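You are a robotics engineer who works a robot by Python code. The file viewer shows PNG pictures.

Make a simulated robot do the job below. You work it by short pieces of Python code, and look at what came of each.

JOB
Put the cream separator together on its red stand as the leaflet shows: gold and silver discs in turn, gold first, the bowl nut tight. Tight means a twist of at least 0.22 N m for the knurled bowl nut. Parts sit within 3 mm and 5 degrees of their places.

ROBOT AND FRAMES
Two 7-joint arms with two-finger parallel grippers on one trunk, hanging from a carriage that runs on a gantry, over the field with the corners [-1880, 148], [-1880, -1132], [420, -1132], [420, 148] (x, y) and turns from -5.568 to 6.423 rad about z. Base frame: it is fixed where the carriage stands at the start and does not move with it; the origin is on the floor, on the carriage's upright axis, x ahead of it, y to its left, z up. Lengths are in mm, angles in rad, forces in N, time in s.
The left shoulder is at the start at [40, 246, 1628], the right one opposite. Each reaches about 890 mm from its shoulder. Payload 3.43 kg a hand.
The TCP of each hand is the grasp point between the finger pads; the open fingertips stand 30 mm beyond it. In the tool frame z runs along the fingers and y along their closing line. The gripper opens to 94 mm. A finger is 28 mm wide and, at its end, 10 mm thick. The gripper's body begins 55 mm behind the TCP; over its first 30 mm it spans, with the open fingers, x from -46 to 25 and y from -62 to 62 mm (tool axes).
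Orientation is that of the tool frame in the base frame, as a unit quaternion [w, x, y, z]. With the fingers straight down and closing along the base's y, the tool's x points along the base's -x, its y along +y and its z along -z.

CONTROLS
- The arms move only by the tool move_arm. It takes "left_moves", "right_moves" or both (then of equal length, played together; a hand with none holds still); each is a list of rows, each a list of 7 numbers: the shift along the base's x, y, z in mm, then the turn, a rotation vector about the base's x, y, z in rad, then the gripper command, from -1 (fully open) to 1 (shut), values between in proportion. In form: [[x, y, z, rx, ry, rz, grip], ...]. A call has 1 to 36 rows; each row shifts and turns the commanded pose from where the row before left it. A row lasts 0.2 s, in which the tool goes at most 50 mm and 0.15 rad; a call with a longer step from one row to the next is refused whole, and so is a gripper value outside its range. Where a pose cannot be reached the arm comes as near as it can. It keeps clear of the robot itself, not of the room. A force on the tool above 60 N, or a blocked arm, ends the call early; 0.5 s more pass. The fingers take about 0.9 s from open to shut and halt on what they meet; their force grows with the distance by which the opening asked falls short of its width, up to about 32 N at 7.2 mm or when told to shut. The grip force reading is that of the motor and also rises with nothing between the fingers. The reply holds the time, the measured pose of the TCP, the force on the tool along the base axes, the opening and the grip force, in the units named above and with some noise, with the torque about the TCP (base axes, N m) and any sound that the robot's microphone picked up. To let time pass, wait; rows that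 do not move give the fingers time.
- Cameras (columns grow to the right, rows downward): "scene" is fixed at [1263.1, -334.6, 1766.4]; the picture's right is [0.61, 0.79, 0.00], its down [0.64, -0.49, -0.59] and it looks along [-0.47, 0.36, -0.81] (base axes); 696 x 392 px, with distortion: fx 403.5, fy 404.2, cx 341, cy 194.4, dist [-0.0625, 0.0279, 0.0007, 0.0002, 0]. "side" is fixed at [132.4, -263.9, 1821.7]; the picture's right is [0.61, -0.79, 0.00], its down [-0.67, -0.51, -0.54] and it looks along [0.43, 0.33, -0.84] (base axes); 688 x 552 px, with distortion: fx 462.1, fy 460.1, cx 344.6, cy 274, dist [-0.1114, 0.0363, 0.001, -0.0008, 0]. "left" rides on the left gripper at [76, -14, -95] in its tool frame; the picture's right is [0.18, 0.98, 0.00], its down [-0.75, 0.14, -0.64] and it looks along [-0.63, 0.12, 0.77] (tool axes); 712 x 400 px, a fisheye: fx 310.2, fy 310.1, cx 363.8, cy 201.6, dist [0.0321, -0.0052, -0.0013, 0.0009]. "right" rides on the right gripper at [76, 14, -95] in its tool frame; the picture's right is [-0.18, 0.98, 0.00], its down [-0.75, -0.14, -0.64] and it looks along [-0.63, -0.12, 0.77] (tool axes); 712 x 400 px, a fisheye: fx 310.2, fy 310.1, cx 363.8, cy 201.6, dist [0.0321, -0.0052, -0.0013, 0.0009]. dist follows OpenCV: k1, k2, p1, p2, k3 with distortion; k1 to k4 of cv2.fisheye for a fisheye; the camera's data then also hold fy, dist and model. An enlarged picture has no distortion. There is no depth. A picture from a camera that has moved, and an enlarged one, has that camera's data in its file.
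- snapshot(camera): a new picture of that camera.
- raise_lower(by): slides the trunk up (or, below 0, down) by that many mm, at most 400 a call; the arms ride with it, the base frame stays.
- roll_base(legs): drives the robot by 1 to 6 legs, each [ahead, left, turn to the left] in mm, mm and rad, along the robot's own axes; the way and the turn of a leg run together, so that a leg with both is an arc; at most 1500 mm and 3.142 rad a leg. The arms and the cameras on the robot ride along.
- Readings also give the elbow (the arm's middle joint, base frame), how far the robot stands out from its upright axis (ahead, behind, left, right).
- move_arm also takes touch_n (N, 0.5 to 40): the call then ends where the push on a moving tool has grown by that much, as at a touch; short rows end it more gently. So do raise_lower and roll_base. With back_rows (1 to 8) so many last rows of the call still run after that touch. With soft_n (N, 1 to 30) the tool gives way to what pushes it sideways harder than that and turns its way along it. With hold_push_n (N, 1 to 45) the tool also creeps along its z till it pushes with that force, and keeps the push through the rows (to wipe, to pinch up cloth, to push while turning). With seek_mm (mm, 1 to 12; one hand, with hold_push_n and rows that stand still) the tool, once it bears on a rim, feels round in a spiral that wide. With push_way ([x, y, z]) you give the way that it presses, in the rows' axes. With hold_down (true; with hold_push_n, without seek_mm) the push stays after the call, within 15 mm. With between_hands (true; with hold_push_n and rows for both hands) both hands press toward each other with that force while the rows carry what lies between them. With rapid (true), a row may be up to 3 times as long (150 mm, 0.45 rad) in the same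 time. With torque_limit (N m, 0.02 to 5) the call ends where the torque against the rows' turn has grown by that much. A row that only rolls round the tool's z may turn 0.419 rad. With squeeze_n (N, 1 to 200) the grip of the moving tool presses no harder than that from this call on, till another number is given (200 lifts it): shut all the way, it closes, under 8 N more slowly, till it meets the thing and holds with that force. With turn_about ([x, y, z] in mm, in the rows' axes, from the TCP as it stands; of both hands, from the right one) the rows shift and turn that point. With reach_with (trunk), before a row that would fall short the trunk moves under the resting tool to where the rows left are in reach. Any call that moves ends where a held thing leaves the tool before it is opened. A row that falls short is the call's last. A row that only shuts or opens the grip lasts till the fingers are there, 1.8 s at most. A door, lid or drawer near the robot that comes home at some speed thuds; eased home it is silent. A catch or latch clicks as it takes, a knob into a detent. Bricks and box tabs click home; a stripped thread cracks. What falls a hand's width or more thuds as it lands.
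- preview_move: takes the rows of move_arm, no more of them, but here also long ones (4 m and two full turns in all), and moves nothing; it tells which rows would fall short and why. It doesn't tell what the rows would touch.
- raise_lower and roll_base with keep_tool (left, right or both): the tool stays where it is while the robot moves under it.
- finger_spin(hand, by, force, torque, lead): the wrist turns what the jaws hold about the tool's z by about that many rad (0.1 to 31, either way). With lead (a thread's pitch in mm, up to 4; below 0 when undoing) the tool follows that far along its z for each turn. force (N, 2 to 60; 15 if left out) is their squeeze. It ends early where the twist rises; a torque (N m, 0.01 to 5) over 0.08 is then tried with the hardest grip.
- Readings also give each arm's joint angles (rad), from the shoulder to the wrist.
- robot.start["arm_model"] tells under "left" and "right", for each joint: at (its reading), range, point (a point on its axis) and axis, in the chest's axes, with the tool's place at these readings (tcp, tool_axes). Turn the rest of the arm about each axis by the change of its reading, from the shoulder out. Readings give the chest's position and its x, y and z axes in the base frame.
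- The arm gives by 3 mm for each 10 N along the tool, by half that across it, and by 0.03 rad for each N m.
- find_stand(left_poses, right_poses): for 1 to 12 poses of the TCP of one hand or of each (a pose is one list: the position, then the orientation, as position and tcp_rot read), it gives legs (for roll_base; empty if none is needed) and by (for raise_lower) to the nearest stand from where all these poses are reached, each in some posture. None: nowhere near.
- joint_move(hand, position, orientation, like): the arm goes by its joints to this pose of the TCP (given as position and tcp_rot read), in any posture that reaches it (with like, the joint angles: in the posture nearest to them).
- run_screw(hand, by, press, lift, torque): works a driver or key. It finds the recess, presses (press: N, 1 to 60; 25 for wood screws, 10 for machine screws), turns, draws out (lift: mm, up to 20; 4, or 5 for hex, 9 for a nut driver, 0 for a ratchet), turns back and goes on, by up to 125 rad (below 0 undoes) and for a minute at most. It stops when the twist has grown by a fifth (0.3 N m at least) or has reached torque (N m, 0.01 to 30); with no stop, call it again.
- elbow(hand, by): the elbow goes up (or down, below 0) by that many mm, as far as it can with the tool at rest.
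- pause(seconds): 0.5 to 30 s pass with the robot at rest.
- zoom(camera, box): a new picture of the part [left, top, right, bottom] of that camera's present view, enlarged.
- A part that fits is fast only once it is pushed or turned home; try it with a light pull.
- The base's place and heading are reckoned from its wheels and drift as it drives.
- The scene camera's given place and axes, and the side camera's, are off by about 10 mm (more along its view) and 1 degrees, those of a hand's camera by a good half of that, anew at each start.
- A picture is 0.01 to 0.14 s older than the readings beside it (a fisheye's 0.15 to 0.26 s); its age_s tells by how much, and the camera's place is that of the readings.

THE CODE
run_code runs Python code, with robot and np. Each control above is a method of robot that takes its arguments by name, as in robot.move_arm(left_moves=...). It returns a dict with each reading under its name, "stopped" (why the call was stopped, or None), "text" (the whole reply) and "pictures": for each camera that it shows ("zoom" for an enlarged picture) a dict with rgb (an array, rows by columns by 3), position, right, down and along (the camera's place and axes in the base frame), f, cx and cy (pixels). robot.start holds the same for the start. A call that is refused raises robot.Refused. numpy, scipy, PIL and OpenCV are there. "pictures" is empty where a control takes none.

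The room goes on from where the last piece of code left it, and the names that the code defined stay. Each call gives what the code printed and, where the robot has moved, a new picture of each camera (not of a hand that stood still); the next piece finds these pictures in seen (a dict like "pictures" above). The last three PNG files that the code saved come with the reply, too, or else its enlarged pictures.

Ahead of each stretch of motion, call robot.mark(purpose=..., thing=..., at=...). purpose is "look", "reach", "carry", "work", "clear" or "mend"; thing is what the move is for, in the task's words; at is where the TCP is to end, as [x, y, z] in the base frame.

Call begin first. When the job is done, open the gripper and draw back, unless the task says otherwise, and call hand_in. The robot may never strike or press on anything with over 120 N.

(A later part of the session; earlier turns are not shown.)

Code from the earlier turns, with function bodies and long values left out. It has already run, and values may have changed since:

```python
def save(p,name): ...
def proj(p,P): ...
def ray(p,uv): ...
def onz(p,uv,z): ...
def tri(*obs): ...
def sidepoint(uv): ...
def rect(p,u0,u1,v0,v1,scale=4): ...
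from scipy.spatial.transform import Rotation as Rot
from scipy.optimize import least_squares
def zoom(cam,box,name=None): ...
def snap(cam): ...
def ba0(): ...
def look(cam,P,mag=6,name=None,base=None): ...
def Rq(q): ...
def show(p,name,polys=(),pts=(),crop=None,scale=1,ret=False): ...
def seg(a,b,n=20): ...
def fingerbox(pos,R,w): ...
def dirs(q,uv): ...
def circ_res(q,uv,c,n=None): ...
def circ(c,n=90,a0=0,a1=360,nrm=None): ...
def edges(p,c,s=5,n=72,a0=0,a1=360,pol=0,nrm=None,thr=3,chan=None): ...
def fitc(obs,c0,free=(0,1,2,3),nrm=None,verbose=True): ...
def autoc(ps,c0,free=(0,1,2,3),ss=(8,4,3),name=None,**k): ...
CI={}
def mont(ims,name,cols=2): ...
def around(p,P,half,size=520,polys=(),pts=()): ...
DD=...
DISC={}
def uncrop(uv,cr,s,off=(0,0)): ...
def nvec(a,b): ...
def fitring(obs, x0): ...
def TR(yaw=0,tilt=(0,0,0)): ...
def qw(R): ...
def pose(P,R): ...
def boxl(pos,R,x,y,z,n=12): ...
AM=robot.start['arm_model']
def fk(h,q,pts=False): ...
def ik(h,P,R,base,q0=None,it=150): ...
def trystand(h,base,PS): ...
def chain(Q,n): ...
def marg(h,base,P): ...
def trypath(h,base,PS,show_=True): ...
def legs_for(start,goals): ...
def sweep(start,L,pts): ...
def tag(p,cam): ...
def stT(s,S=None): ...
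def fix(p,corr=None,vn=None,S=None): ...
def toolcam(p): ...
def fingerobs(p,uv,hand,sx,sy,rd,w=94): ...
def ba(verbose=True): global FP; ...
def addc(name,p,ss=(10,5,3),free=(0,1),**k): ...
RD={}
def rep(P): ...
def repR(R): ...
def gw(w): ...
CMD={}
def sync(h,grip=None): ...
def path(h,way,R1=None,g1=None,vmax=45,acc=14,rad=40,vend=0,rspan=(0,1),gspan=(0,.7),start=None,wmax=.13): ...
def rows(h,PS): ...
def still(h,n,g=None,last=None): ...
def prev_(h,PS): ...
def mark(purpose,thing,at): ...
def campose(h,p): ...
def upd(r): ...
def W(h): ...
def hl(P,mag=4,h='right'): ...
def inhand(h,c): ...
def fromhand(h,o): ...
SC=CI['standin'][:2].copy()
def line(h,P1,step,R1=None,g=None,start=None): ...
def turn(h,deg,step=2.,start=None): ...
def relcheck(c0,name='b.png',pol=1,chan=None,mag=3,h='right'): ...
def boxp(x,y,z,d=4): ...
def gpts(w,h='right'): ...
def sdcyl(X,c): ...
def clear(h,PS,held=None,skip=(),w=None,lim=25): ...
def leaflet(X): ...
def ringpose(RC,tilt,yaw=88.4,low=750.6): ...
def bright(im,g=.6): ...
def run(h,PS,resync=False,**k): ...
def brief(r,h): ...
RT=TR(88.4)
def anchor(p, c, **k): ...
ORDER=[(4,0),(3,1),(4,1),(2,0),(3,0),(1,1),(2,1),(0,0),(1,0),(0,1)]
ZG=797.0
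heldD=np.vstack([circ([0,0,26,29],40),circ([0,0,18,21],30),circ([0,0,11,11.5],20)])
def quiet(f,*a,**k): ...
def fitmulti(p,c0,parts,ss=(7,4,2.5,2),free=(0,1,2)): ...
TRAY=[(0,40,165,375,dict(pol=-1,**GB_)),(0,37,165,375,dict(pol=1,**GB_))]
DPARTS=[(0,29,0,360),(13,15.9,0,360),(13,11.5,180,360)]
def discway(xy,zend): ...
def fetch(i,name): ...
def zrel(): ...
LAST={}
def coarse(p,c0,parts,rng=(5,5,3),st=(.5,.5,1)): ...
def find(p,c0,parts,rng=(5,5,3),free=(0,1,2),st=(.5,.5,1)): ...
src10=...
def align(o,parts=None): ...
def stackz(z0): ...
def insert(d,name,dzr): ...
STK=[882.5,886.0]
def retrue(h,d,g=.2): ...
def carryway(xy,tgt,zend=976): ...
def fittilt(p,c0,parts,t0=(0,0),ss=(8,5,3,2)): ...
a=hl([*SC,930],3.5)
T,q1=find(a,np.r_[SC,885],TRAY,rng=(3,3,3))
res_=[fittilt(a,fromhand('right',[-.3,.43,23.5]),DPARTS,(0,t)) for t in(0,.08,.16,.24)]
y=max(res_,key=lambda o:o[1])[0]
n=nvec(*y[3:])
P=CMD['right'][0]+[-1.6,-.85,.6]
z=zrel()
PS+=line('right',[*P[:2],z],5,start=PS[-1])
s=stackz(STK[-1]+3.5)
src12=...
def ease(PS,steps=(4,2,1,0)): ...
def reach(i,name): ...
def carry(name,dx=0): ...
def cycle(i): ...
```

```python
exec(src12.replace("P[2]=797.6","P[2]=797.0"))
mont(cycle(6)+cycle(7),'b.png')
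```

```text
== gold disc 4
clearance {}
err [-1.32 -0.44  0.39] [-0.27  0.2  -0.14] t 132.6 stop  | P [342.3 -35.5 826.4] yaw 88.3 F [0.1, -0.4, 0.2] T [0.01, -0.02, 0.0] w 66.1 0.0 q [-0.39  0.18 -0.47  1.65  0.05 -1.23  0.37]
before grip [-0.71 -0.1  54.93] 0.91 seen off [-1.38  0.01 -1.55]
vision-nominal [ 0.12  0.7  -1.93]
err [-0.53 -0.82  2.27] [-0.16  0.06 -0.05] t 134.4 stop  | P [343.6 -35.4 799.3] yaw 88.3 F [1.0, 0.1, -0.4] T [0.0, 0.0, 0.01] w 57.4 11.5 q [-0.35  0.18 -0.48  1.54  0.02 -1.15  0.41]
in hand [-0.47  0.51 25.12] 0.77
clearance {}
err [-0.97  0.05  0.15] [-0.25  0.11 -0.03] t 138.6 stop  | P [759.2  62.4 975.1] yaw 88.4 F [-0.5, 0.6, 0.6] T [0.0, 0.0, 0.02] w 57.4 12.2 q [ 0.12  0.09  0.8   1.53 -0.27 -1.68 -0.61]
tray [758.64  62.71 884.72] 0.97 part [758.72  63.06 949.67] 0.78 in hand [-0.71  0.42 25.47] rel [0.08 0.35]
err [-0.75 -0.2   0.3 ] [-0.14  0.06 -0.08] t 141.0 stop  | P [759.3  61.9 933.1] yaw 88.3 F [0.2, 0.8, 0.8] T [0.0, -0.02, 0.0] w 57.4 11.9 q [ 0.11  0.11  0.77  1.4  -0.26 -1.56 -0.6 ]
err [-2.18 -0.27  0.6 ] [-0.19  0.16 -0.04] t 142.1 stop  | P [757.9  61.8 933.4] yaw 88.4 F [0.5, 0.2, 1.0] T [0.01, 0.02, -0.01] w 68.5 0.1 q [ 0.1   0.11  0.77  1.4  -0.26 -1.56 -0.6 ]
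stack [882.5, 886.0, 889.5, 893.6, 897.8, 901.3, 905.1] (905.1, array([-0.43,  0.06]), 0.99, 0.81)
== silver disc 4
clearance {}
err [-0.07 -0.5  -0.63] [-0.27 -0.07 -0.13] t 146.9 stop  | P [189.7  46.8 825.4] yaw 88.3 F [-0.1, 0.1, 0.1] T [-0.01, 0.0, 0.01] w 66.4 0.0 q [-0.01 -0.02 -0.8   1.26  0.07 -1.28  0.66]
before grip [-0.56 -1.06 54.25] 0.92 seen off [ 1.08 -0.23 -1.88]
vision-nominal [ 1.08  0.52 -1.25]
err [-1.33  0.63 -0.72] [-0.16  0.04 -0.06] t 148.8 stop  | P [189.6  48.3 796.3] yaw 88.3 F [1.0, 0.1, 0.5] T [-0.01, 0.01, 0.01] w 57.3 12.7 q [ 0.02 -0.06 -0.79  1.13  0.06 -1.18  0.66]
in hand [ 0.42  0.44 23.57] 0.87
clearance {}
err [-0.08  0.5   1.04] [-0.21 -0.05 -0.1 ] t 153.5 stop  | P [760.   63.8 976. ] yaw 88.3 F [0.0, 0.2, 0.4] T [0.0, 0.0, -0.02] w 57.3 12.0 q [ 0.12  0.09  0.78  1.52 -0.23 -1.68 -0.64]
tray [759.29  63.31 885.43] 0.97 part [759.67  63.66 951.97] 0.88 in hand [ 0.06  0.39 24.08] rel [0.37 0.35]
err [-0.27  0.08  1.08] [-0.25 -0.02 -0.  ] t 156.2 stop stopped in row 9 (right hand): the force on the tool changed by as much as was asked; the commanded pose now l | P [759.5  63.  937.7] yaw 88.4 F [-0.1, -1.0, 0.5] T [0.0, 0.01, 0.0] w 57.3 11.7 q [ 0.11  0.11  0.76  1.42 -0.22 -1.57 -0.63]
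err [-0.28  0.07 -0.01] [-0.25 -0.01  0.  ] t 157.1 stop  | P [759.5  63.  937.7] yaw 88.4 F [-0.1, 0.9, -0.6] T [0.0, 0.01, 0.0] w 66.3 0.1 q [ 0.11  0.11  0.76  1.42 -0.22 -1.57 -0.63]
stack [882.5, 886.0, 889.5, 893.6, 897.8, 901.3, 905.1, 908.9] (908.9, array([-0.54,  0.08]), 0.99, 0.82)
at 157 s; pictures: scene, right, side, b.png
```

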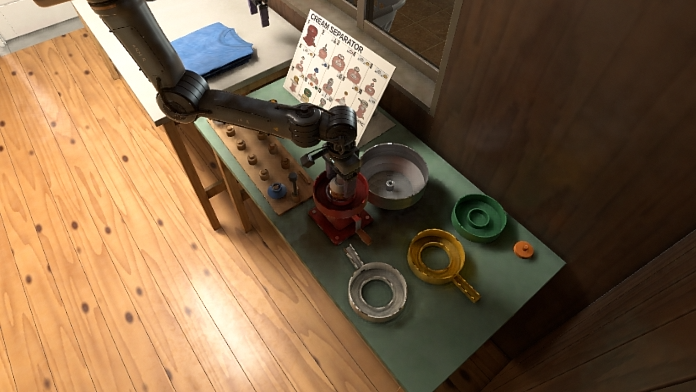

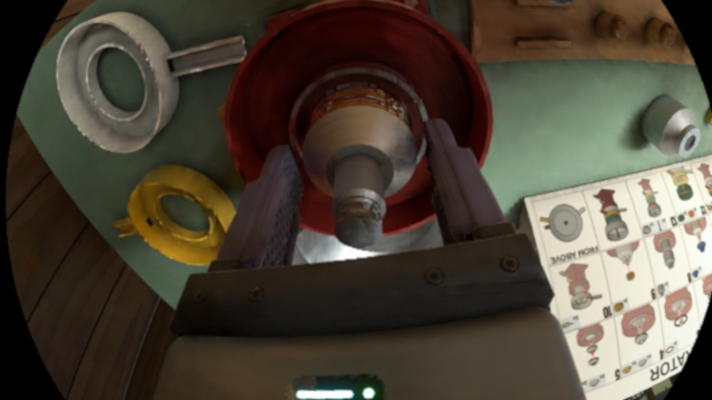

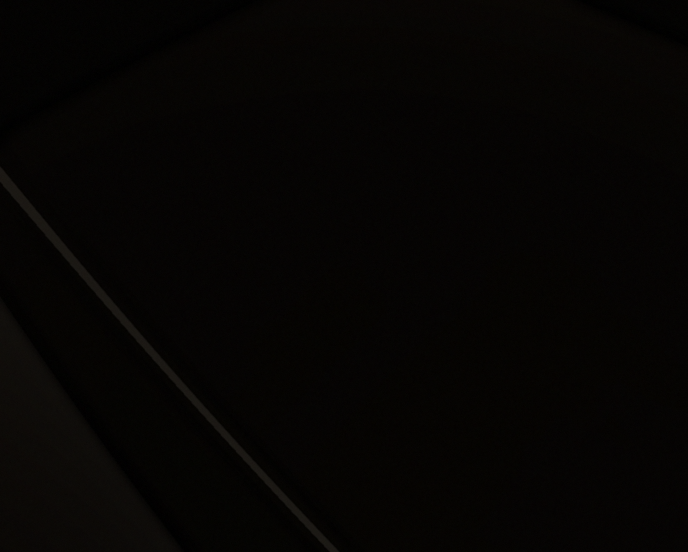

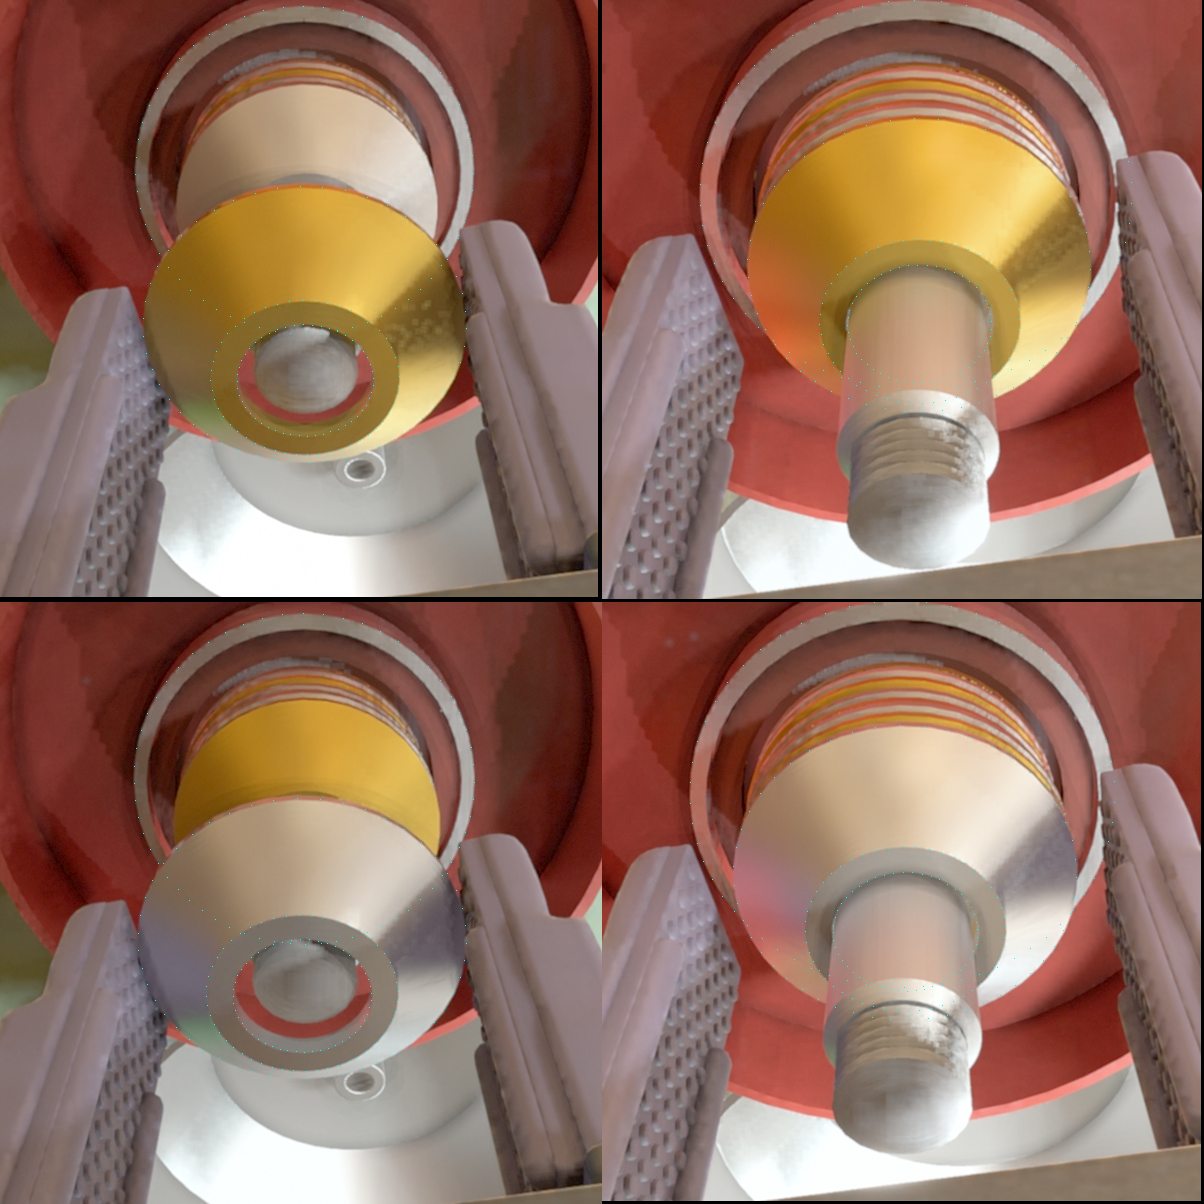

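```python
def zrel(): return STK[-1]+32.3
exec(src10[src10.index('def insert'):].replace("z=zrel()+(-24.5-dzr)*0","z=zrel()"))
CMD['right'][0]=CMD['right'][0]-[0,0,.5]
mont(cycle(8)+cycle(9),'b.png')
```

```text
== gold disc 5
clearance {}
err [-0.26 -0.38 -0.73] [-0.23  0.06 -0.05] t 161.7 stop  | P [267.5  44.6 825.3] yaw 88.3 F [0.4, 0.5, -0.5] T [-0.01, -0.01, 0.05] w 66.3 0.0 q [-0.12  0.06 -0.62  1.41  0.07 -1.28  0.48]
before grip [-0.85 -1.15 53.78] 0.9 seen off [ 0.85  0.22 -1.51]
vision-nominal [ 1.18  0.81 -0.78]
err [-0.36 -0.99 -0.33] [-0.26 -0.02 -0.08] t 163.8 stop  | P [268.6  44.6 796.7] yaw 88.3 F [-0.5, -0.6, -0.4] T [0.02, 0.0, 0.03] w 57.1 12.4 q [-0.09  0.03 -0.61  1.28  0.06 -1.19  0.48]
in hand [ 0.13  0.51 23.35] 0.87
clearance {}
err [-0.66 -0.21 -0.97] [-0.21 -0.02 -0.13] t 168.3 stop  | P [759.5  62.8 974. ] yaw 88.3 F [0.1, 1.0, -0.2] T [0.05, -0.03, -0.02] w 57.1 12.2 q [ 0.12  0.09  0.78  1.52 -0.22 -1.68 -0.65]
tray [759.38  63.19 884.5 ] 0.97 part [759.06  62.81 950.32] 0.77 in hand [-0.1   0.46 23.71] rel [-0.32 -0.38]
err [-0.91 -0.97 -0.44] [-0.17  0.08 -0.01] t 170.3 stop  | P [759.5  62.3 940.8] yaw 88.4 F [0.0, -0.8, -0.1] T [0.03, 0.05, -0.03] w 57.1 12.2 q [ 0.11  0.1   0.76  1.43 -0.21 -1.58 -0.64]
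err [-0.88 -1.06 -0.43] [-0.16  0.07 -0.01] t 171.5 stop  | P [759.5  62.2 940.8] yaw 88.4 F [-0.5, 0.0, 0.4] T [0.02, -0.03, 0.0] w 66.4 0.0 q [ 0.11  0.1   0.76  1.43 -0.21 -1.58 -0.64]
stack [882.5, 886.0, 889.5, 893.6, 897.8, 901.3, 905.1, 908.9, 912.9] (912.9, array([ 0.01, -0.18]), 0.99, 0.79)
== silver disc 5
clearance {}
err [-1.58  0.66 -0.53] [-0.19 -0.07 -0.05] t 176.3 stop  | P [185.9 -30.1 825.5] yaw 88.4 F [-0.2, 0.7, 0.5] T [-0.01, -0.02, -0.01] w 66.4 0.0 q [-0.12  0.09 -0.96  1.42  0.14 -1.28  0.75]
before grip [-1.22 -0.61 54.26] 0.89 seen off [-0.87  1.68 -1.79]
vision-nominal [ 0.64  1.19 -1.26]
err [-0.97 -0.52 -0.75] [-0.28 -0.06  0.  ] t 178.3 stop  | P [187.5 -30.5 796.2] yaw 88.4 F [0.4, 0.4, -0.5] T [0.0, -0.02, -0.04] w 57.3 11.9 q [-0.09  0.07 -0.94  1.3   0.09 -1.19  0.78]
in hand [ 0.37  0.48 23.95] 0.79
clearance {}
err [-1.18  0.8  -0.87] [-0.26  0.1   0.  ] t 183.2 stop  | P [759.   64.  974.1] yaw 88.4 F [-0.1, -0.4, 0.8] T [-0.04, 0.0, 0.0] w 57.3 12.7 q [ 0.12  0.09  0.78  1.52 -0.22 -1.68 -0.65]
tray [758.9   63.67 885.  ] 0.96 part [758.57  63.92 949.72] 0.9 in hand [ 0.02  0.35 24.41] rel [-0.34  0.25]
err [-0.69 -1.34 -0.22] [-0.16  0.02 -0.08] t 185.0 stop  | P [759.7  61.7 945. ] yaw 88.3 F [-0.3, 0.9, 0.4] T [0.0, 0.01, 0.01] w 57.3 12.0 q [ 0.11  0.1   0.77  1.44 -0.21 -1.59 -0.64]
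err [-0.67 -1.43 -0.21] [-0.16  0.01 -0.08] t 186.0 stop  | P [759.7  61.6 945. ] yaw 88.3 F [0.1, 0.1, 0.4] T [0.02, -0.02, -0.02] w 66.1 0.0 q [ 0.11  0.1   0.77  1.44 -0.21 -1.59 -0.64]
stack [882.5, 886.0, 889.5, 893.6, 897.8, 901.3, 905.1, 908.9, 912.9, 916.7] (916.7, array([ 0.03, -0.09]), 0.98, 0.81)
at 186 s; pictures: scene, right, side, b.png
```

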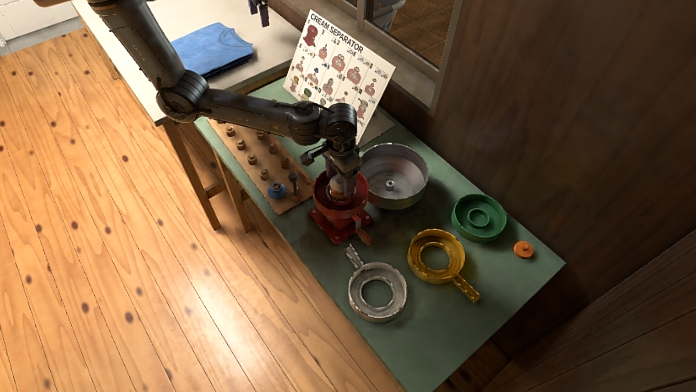

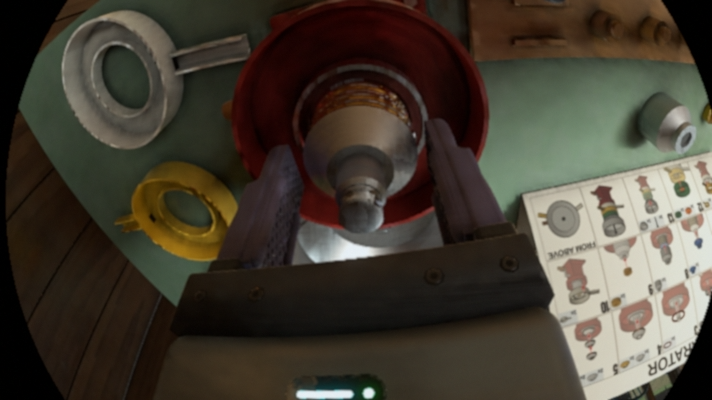

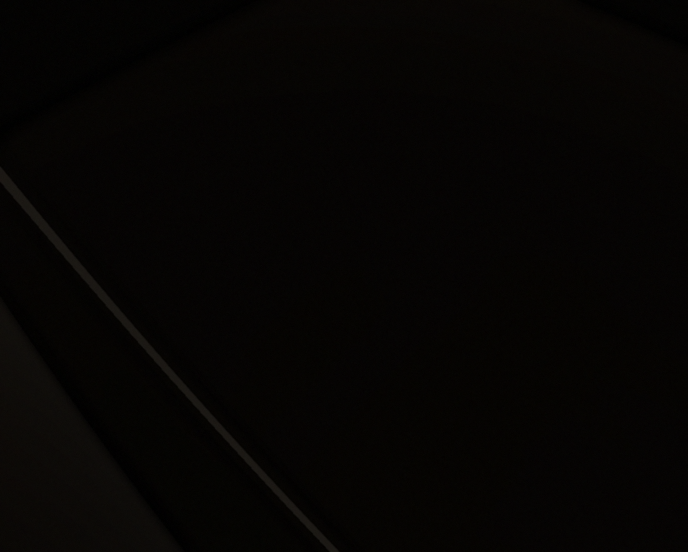

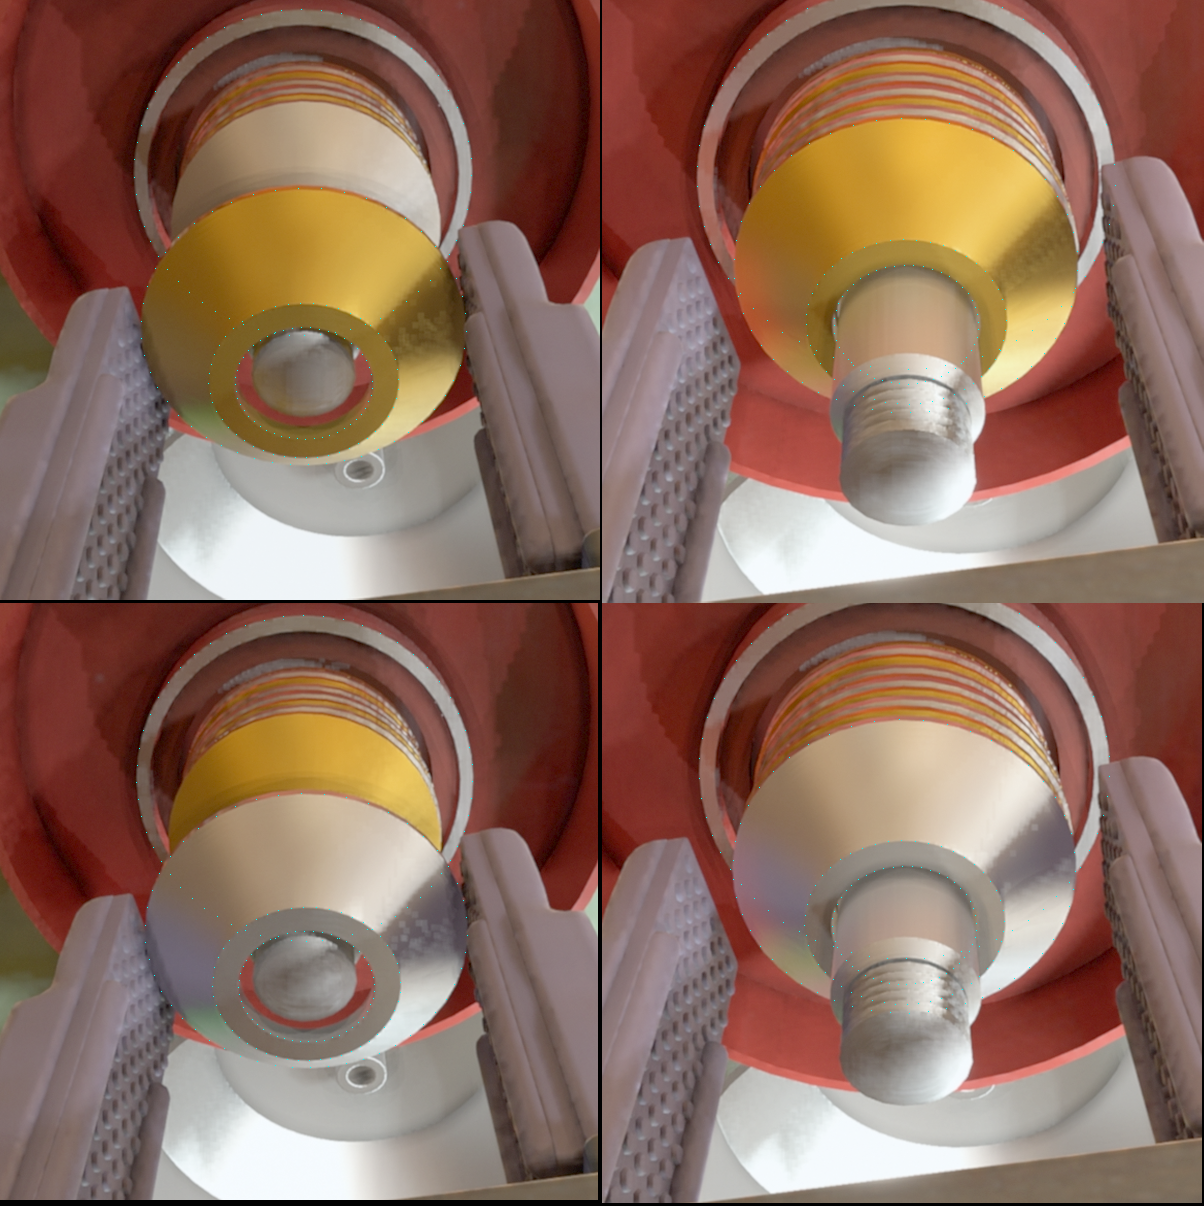

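```python
BL=CI['blue'][:2].copy()
c=autoc([DD[0],DD[2],DD[3]],[*BL,794,15.9],free=(2,3),ss=(8,4,3))
c2=autoc([DD[0],DD[2],DD[3]],[*BL,c[2],11.5],free=(2,3),ss=(4,3),pol=1)
old=CMD['right']
for yaw in(60,66,70,74,78,82,88):
    CMD['right']=[np.r_[BL,900],TR(yaw),gw(44)]; print(yaw,end=' '); clear('right',line('right',[*BL,817],10),lim=20,skip=('table',))
CMD['right']=old
L=[circ(c,50),circ(c2,40),circ([*BL,786,c[3]],50),circ([*BL,773,29],60)]
mont([quiet(around,p,[*BL,782],36,600,L) for p in(DD[0],DD[3])],'b.png')
```

```text
circle [577.74 -41.48 792.57  15.99] [('scene', 66, 0.06), ('right', 71, 0.36), ('left', 70, 0.29)]
  circle [577.74 -41.48 792.57  11.57] [('scene', 72, 0.12), ('right', 72, 0.34), ('left', 72, 0.27)]
60 clearance {('body', 'plug'): (4.4, 8)}
66 clearance {('body', 'plug'): (8.2, 8)}
70 clearance {('body', 'plug'): (11.1, 8)}
74 clearance {('fingers', 'plug'): (18.9, 8), ('body', 'plug'): (8.6, 8)}
78 clearance {('fingers', 'plug'): (16.5, 1), ('body', 'plug'): (5.5, 8)}
82 clearance {('fingers', 'plug'): (14.4, 8), ('body', 'plug'): (2.2, 8)}
88 clearance {('fingers', 'plug'): (11.7, 1), ('body', 'plug'): (-3.1, 8)}
at 186 s; pictures: b.png
```

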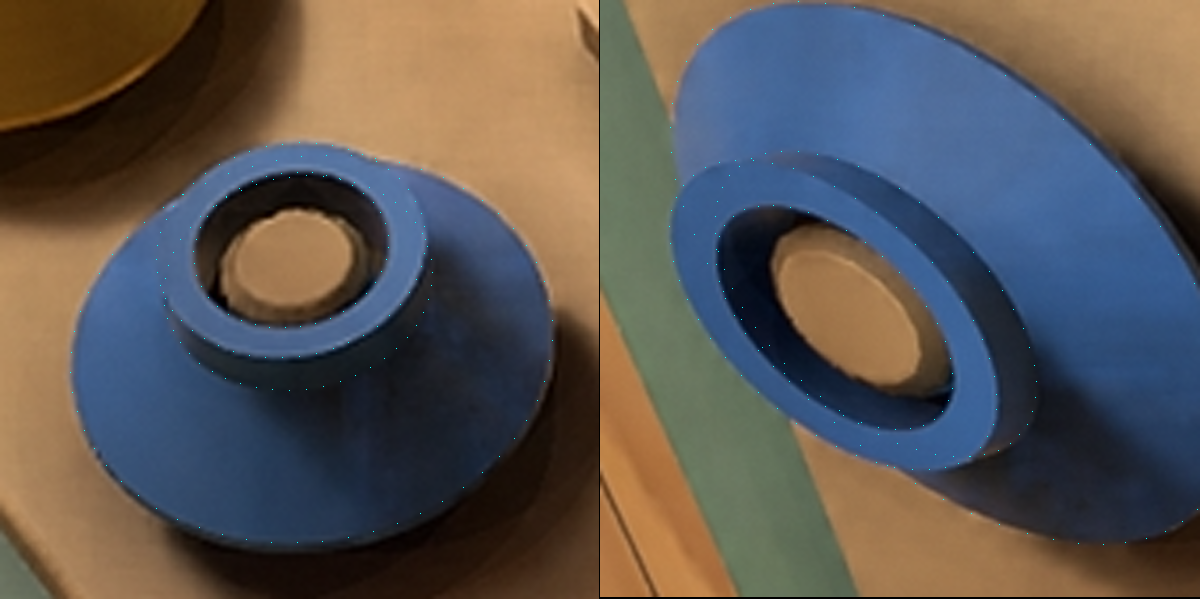

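```python
RB=TR(70); BPARTS=[(0,29,150,390),(19.6,16,0,360),(19.6,11.55,0,360)]
P=CMD['right'][0]
PS=ease(path('right',[[*P[:2],1024,30],[650,0,1005,60],[*BL,945,45],[*BL,833]],RB,gw(68),gspan=(0,1),vend=7,rspan=(.2,.7)),(4,2,1,0)); clear('right',PS,lim=20,skip=('tray',)); prev_('right',PS+line('right',[*BL,797],20,start=PS[-1]))
mark('reach','blue top disc',[*BL,797]); r=run('right',PS)
a=hl([*BL,780],4); c,ql=find(a,np.r_[BL,773],BPARTS,rng=(5,5,4)); o=inhand('right',c); print('before grip',o,round(ql,2),'seen off',c-np.r_[BL,773])
mont([bright(show(a,None,[circ([*c[:2],c[2]+p_[0],p_[1]],50) for p_ in BPARTS],ret=True)),bright(look('scene',[610,-20,850])['rgb'])],'b.png')
```

```text
clearance {('body', 'plug'): (11.5, 16)}
preview 19 right hand would fall short: row 10, 11, 12, 13, 14, 18, 19 (row 10: the arm would meet the robot's body; short by 9.0 mm and 0.0 rad; another posture of the arm reaches the last pose; with reach_with the robot looks for a place from which the rows are in reach)
err [ 1.57  0.91 98.46] [-0.14 -0.04 -0.37] t 189.0 stop  | P [579.3 -40.6 924.5] yaw 69.6 F [0.9, -0.2, -0.6] T [0.0, -0.02, -0.01] w 68.6 0.0 q [-0.38 -0.21  0.44  1.93  0.3  -1.5  -0.54]
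    ["right hand out of reach, approached as far as the arm can: row 10 (row 10: the arm would meet the robot's body; short by 9.0 mm and 0.0 rad)"]
before grip [  0.37  -0.79 151.35] 0.88 seen off [ 2.29 -0.1   0.11]
at 189 s; pictures: scene, right, side, b.png
```

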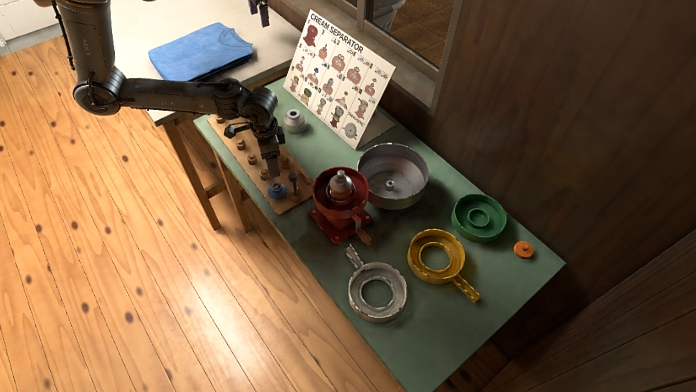

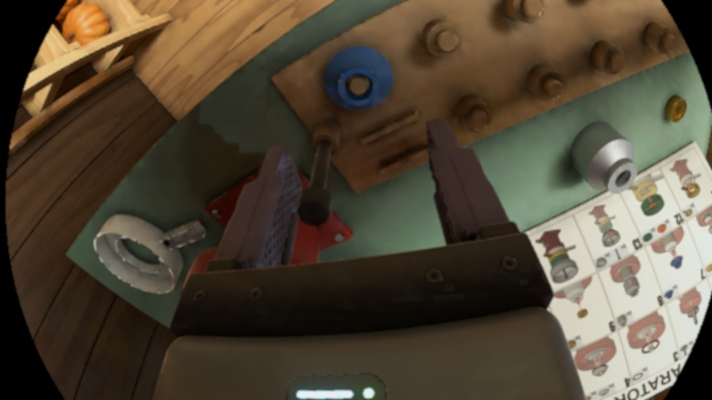

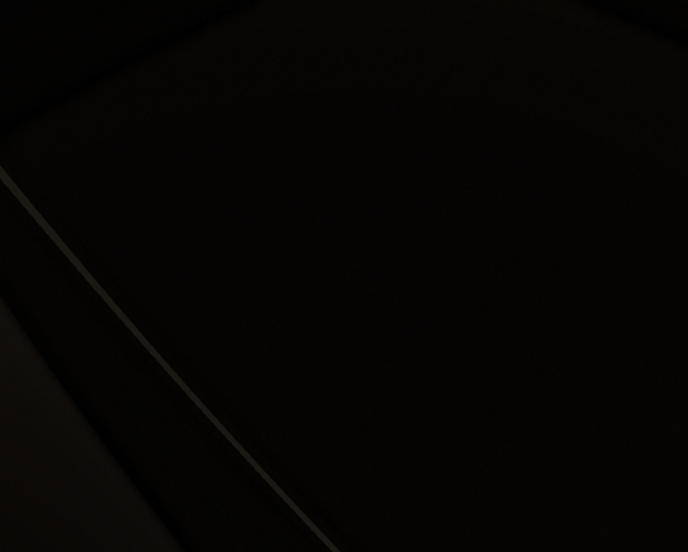

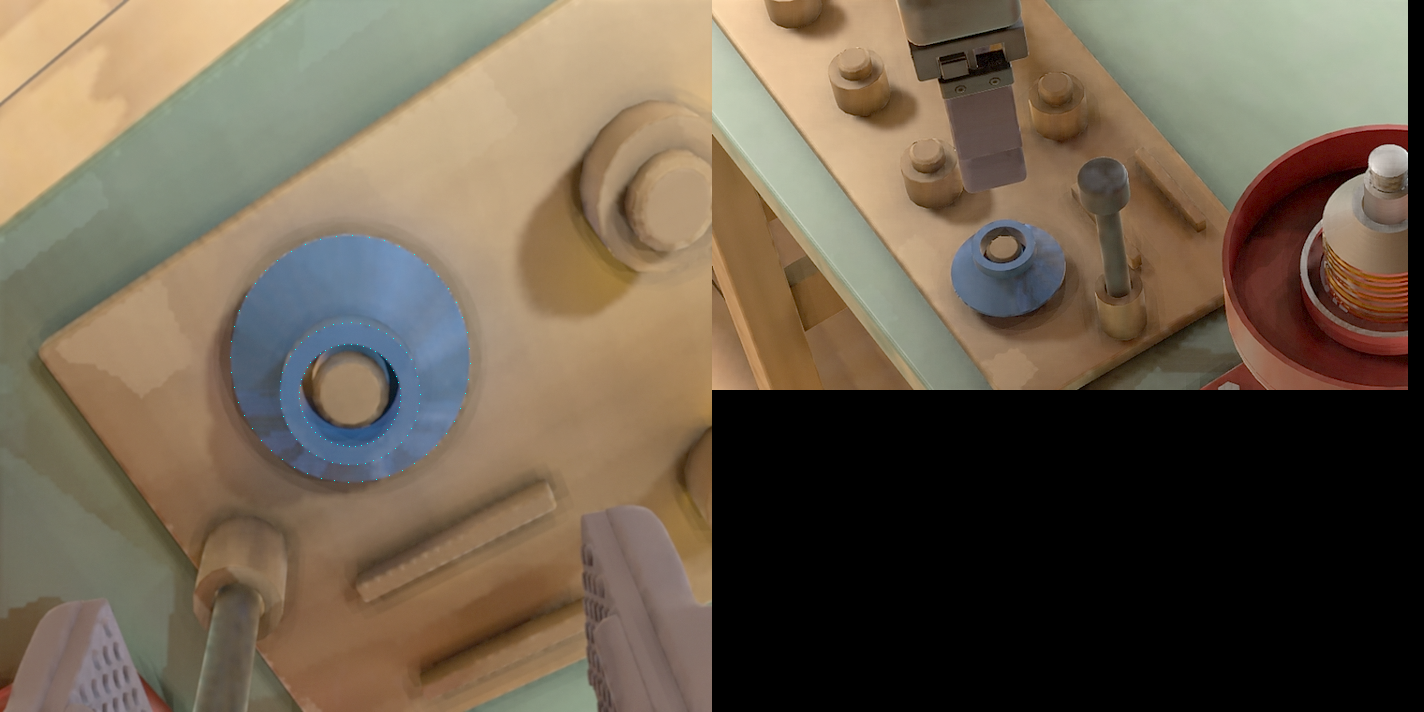

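```python
print(RD['right_elbow'],RD['right_position'])
CMD['right']=[np.array([578.0,-40.6,924.5]),RB,gw(68)]
def ok(h,PS,quiet_=False):
    t=robot.preview_move(**{h+'_moves':rows(h,PS)})['text']
    if 'every row is in reach' not in t: print('preview',len(PS),t); return False
    return True
PS=ease(path('right',[[*BL,833]],RB,vend=7),(4,2,1,0)); print(ok('right',PS+line('right',[*BL,797],10,start=PS[-1])))
PS2=line('right',[*BL,797],10); print(ok('right',PS2))
```

```text
[364.5, -323.3, 1169.4] [579.6, -40.9, 924.4]
preview 12 right hand would fall short: row 1, 2, 3, 4, 5, 6, 10, 11, 12 (row 1: the arm would meet the robot's body; short by 7.0 mm and 0.0 rad; another posture of the arm reaches the last pose; with reach_with the robot looks for a place from which the rows are in reach)
False
preview 13 right hand would fall short: row 1, 2, 3, 4, 5, 6, 7, 8, 9, 10, 11, 12, 13 (row 1: the arm would meet the robot's body; short by 10.0 mm and 0.0 rad; another posture of the arm reaches the last pose; with reach_with the robot looks for a place from which the rows are in reach)
False
at 189 s; pictures: scene, side
```

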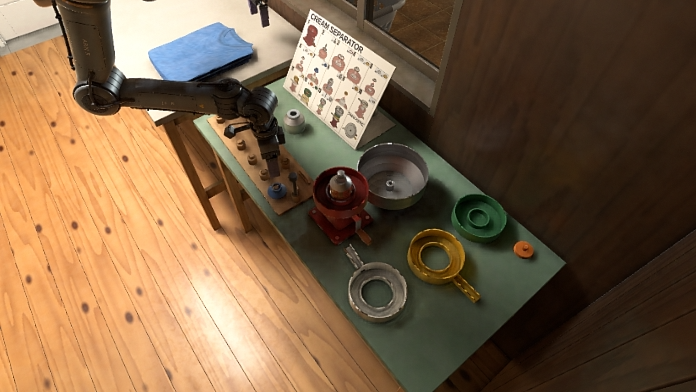

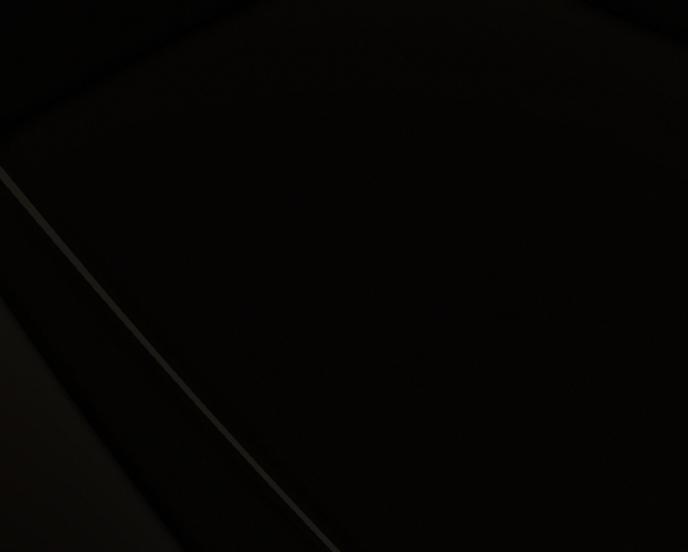

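```python
mark('mend','blue top disc',CMD['right'][0])
r=upd(robot.elbow(hand='right',by=22)); brief(r,'right'); print(r['right_elbow'],r['right_position'])
PS=ease(path('right',[[*BL,833]],RB,vend=7),(4,2,1,0)); print(ok('right',PS+line('right',[*BL,797],10,start=PS[-1])))
```

```text
t 189.4 stop  | P [579.  -40.4 924.7] yaw 69.7 F [-0.2, -0.1, 0.1] T [-0.01, 0.04, 0.02] w 68.6 0.1 q [-0.38 -0.21  0.44  1.94  0.3  -1.5  -0.54]
    ['right hand out of reach, approached as far as the arm can: row 1']
[364.5, -323.3, 1169.4] [579.3, -40.7, 924.6]
preview 12 right hand would fall short: row 1, 2, 3, 4, 5, 6, 10, 11, 12 (row 1: the arm would meet the robot's body; short by 7.0 mm and 0.0 rad; another posture of the arm reaches the last pose; with reach_with the robot looks for a place from which the rows are in reach)
False
at 189 s; pictures: scene, side
```

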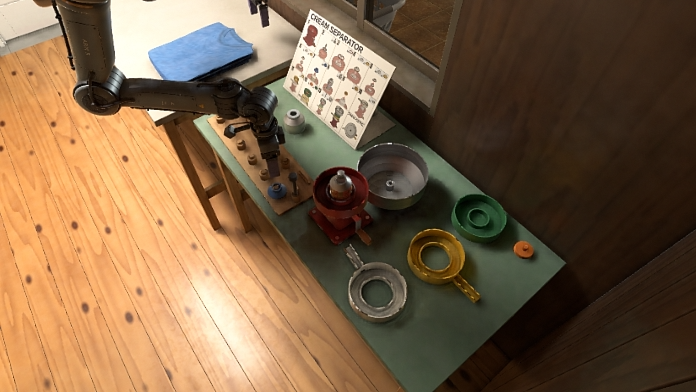

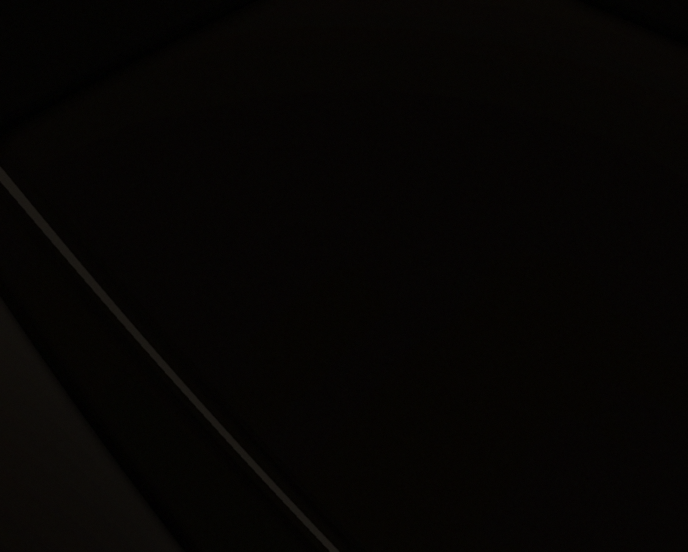

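```python
def basenow(): 
    ax=np.array(RD['chest axes'][0]); return (RD['chest position'][0],RD['chest position'][1],np.degrees(np.arctan2(ax[1],ax[0])),RD['chest position'][2])
def ikfix(h,P,R,q0,j,val):
    b=basenow(); Rb=Rot.from_euler('z',b[2],degrees=True); Pc=Rb.inv().apply(rep(P)-[b[0],b[1],b[3]]); Rc=(Rb.inv()*repR(R)).as_matrix()
    def res(q): p,Rt=fk(h,q); return np.r_[(Pc-p)/100,Rot.from_matrix(Rc@Rt.T).as_rotvec()*3,(q[j]-val)*3]
    return least_squares(res,q0).x
def fkw(h,q):
    b=basenow(); Rb=Rot.from_euler('z',b[2],degrees=True); p,Rt,J=fk(h,q,True); o=np.array([b[0],b[1],b[3]]); return Rb.apply(p)+o,Rb.apply(J[3][0])+o
q0=np.array(RD['right_joint angles']); Pt=np.r_[BL,912]
q1=ikfix('right',Pt,RB,q0,1,.2); print(q1,[fkw('right',q0+(q1-q0)*s) for s in(0,.25,.5,.75,1)])
```

```text
[-0.17  0.2  -0.03  1.58  2.26 -1.82 -1.97] [(array([579.52, -40.27, 924.39]), array([ 365.43, -323.56, 1169.48])), (array([584.8 , -42.71, 918.17]), array([ 398.26, -309.62, 1160.71])), (array([582.1 , -46.25, 915.5 ]), array([ 431.28, -294.64, 1155.75])), (array([577.66, -46.59, 914.18]), array([ 464.22, -279.13, 1154.68])), (array([578.65, -41.55, 912.  ]), array([ 496.81, -263.6 , 1157.5 ]))]
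at 189 s; pictures: none, as the robot has not moved
```

```python
loR,hiR=np.array(AM['right']['range']).T
def ikfix(h,P,R,q0,j,val):
    b=basenow(); Rb=Rot.from_euler('z',b[2],degrees=True); Pc=Rb.inv().apply(rep(P)-[b[0],b[1],b[3]]); Rc=(Rb.inv()*repR(R)).as_matrix()
    def res(q): p,Rt=fk(h,q); return np.r_[(Pc-p)/100,Rot.from_matrix(Rc@Rt.T).as_rotvec()*3,(q[j]-val)*3]
    o=least_squares(res,np.clip(q0,loR+.011,hiR-.011),bounds=(loR+.01,hiR-.01)); return o.x,o.cost
for z in(912,850,797):
    q=q0.copy(); print(z)
    for v in(.3,0,-.3,-.6,-.9,-1.2):
        q,cst=ikfix('right',np.r_[BL,z],RB,q,4,v); print('  ',q,round(cst,5),fkw('right',q)[1].round())
```

```text
912
   [-0.37 -0.23  0.45  1.9   0.3  -1.47 -0.55] 0.0 [ 361. -320. 1169.]
   [-0.38 -0.22  0.5   1.91  0.   -1.47 -0.3 ] 0.0 [ 363. -325. 1170.]
   [-0.38 -0.21  0.56  1.9  -0.3  -1.47 -0.05] 0.0 [ 368. -326. 1169.]
   [-0.36 -0.19  0.61  1.88 -0.6  -1.46  0.21] 0.0 [ 378. -323. 1167.]
   [-0.34 -0.14  0.64  1.85 -0.9  -1.45  0.49] 0.0 [ 395. -319. 1163.]
   [-0.32 -0.06  0.63  1.81 -1.2  -1.42  0.82] 0.0 [ 423. -317. 1161.]
850
   [-0.28 -0.28  0.55  1.69  0.3  -1.29 -0.65] 0.0 [ 350. -290. 1165.]
   [-0.34 -0.2   0.51  1.7   0.   -1.3  -0.3 ] 0.0 [ 373. -312. 1165.]
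   [-0.37 -0.11  0.49  1.69 -0.3  -1.29  0.04] 0.0 [ 401. -328. 1165.]
   [-0.4   0.02  0.43  1.66 -0.6  -1.25  0.43] 0.0 [ 441. -339. 1167.]
   [-0.41  0.31  0.21  1.62 -0.9  -1.09  1.01] 0.0 [ 533. -344. 1185.]
   [-0.35  0.37  0.21  1.6  -1.18 -1.09  1.27] 0.03146 [ 554. -323. 1185.]
797
   [-0.17 -0.3   0.67  1.48  0.3  -1.14 -0.74] 0.0 [ 349. -256. 1162.]
   [-0.28 -0.17  0.52  1.49  0.   -1.16 -0.3 ] 0.0 [ 386. -295. 1159.]
   [-0.34 -0.01  0.4   1.48 -0.3  -1.14  0.14] 0.0 [ 433. -321. 1162.]
   [-0.37  0.25  0.18  1.45 -0.6  -1.03  0.69] 0.0 [ 512. -332. 1174.]
   [-0.28  0.56 -0.13  1.41 -0.87 -0.85  1.27] 0.02309 [ 603. -300. 1203.]
   [-0.26  0.44  0.09  1.42 -1.13 -0.99  1.27] 0.16222 [ 574. -296. 1187.]
at 189 s; pictures: none, as the robot has not moved
```

```python
q=q0.copy(); Pt=np.r_[BL,872]
for v in(.3,0,-.3,-.6,-.7): q,cst=ikfix('right',Pt,RB,q,4,v)
print(q,cst); dev=np.array([fkw('right',q0+(q-q0)*s)[0] for s in np.linspace(0,1,9)]); print(dev.round(1))
if np.abs(dev[:,:2]-dev[0,:2]).max()<8:
    mark('reach','blue top disc',[*BL,797])
    r=upd(robot.joint_move(hand='right',position=[float(v) for v in rep(Pt)],orientation=qw(repR(RB)),like=[float(v) for v in q])); brief(r,'right'); print(r['right_elbow'],r['right_position'])
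    CMD['right']=[Pt.copy(),RB,gw(68)]
    PS=ease(path('right',[[*BL,833]],RB,vend=7),(4,2,1,0)); print(ok('right',PS+line('right',[*BL,797],10,start=PS[-1])))
```

```text
[-0.39 -0.02  0.49  1.73 -0.7  -1.31  0.46] 2.101968291920682e-26
[[579.5 -40.3 924.4]
 [584.5 -36.7 917.8]
 [587.9 -33.7 911.1]
 [589.6 -31.5 904.3]
 [589.9 -30.4 897.5]
 [588.8 -30.6 890.8]
 [586.4 -32.4 884.2]
 [583.  -36.  877.9]
 [578.7 -41.6 872. ]]
at 189 s; pictures: none, as the robot has not moved
```

```python
q=q0.copy(); Pt=np.array([575.5,-43,872])
for v in(.3,0,-.3,-.42): q,cst=ikfix('right',Pt,RB,q,4,v)
print(q,cst); dev=np.array([fkw('right',q0+(q-q0)*s)[0] for s in np.linspace(0,1,9)]); print(dev.round(1))
if np.abs(dev[:,:2]-dev[0,:2]).max()<6:
    mark('reach','blue top disc',[*BL,797])
    r=upd(robot.joint_move(hand='right',position=[float(v) for v in rep(Pt)],orientation=qw(repR(RB)),like=[float(v) for v in q])); brief(r,'right'); print(r['right_elbow'],r['right_position'])
    CMD['right']=[Pt.copy(),RB,gw(68)]
    PS=ease(path('right',[[*BL,833]],RB,vend=7),(4,2,1,0)); print(ok('right',PS+line('right',[*BL,797],10,start=PS[-1])))
```

```text
[-0.39 -0.12  0.51  1.76 -0.42 -1.35  0.14] 3.7205140462212676e-29
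[[579.5 -40.3 924.4]
 [582.2 -39.3 917.8]
 [584.  -38.5 911.1]
 [585.  -38.  904.5]
 [585.  -37.8 897.8]
 [584.1 -38.2 891.2]
 [582.4 -39.1 884.6]
 [579.8 -40.7 878.2]
 [576.4 -43.1 872. ]]
t 191.1 stop  | P [575.4 -42.  871.4] yaw 70.1 F [0.1, -1.5, -0.6] T [-0.02, 0.01, 0.02] w 68.6 0.0 q [-0.39 -0.12  0.5   1.77 -0.39 -1.35  0.12]
[396.5, -335.2, 1168.2] [576.6, -43.2, 872.8]
True
at 191 s; pictures: scene, right, side
```

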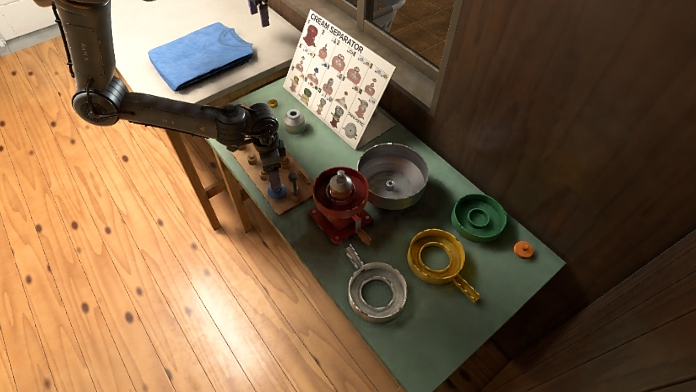

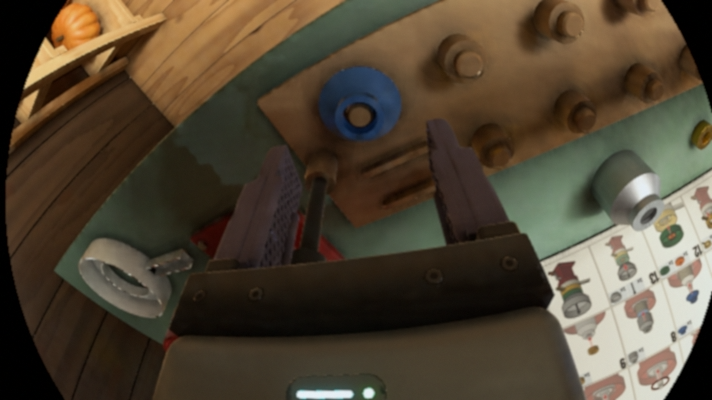

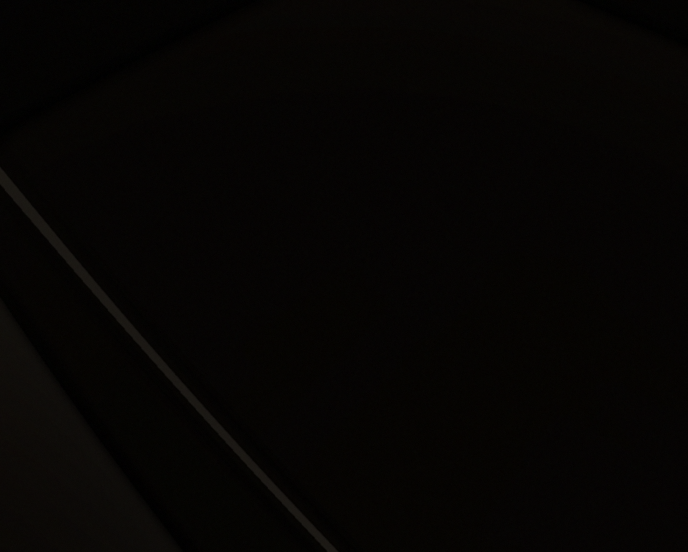

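```python
PS=ease(path('right',[[*BL,838]],RB,vend=7),(4,2,1,0)); assert ok('right',PS); r=run('right',PS)
a=hl([*BL,780],4); c,ql=find(a,np.r_[BL,773],BPARTS,rng=(5,5,4)); o=inhand('right',c); print('before grip',o,round(ql,2),'seen off',c-np.r_[BL,773])
assert ql>.5
P=CMD['right'][0]+RB.apply(o-[0,.45,24.5]); print(P); P[2]=797.3
PS=line('right',[*P[:2],825],5); PS+=line('right',P,5,start=PS[-1])
r=run('right',PS,touch_n=3); assert not r['stopped']
r=run('right',still('right',1,1),squeeze_n=14)
a=hl(fromhand('right',[0,0,18]),4); c,ql=find(a,fromhand('right',[0,0,24.5]),BPARTS,rng=(4,4,3)); OBL=inhand('right',c); print('in hand',OBL,round(ql,2))
tg=SC-RT.apply(OBL)[:2]; xy=CMD['right'][0][:2]
heldB=np.vstack([circ([0,0,26,29],40),circ([0,0,18,21],30),circ([0,0,5,16],20)])
PS=ease(path('right',[[*xy,872,25],[566,5,945,50],[650,50,1010,60],[*tg,1014,24],[*tg,982]],RT,vend=7,rspan=(.3,.75))); clear('right',PS,held=heldB,w=58,lim=20,skip=('table',)); print(ok('right',PS))
```

```text
err [-0.11  0.24 -1.08] [-0.06 -0.28  0.2 ] t 192.6 stop  | P [577.6 -41.2 829.9] yaw 70.2 F [-0.3, -0.2, -0.3] T [0.01, -0.05, 0.0] w 68.6 0.1 q [-0.37 -0.05  0.44  1.61 -0.33 -1.23  0.12]
before grip [-0.16  0.51 58.41] 0.81 seen off [-0.25  0.5  -1.5 ]
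[577.73 -41.31 797.09]
err [-0.37  1.73 -0.06] [-0.12 -0.26  0.13] t 194.7 stop  | P [577.4 -39.6 797.2] yaw 70.1 F [-0.3, 0.5, -0.7] T [-0.02, -0.03, -0.04] w 68.6 0.1 q [-0.34 -0.01  0.4   1.48 -0.28 -1.14  0.12]
err [ 0.29  1.46 -1.  ] [-0.09 -0.3  -0.46] t 196.2 stop  | P [578.  -39.8 796.3] yaw 69.5 F [0.0, -0.6, -0.7] T [0.03, -0.01, -0.01] w 55.9 12.9 q [-0.34 -0.01  0.4   1.48 -0.28 -1.14  0.12]
in hand [ 0.39  0.4  23.85] 0.76
clearance {('body', 'plug'): (11.1, 0), ('fingers', 'plug'): (7.1, 4), ('held', 'plug'): (17.9, 4), ('fingers', 'tube'): (17.6, 12), ('held', 'tube'): (9.4, 13)}
True
at 196 s; pictures: scene, right, side, 426_zoom.png, 433_zoom.png
```

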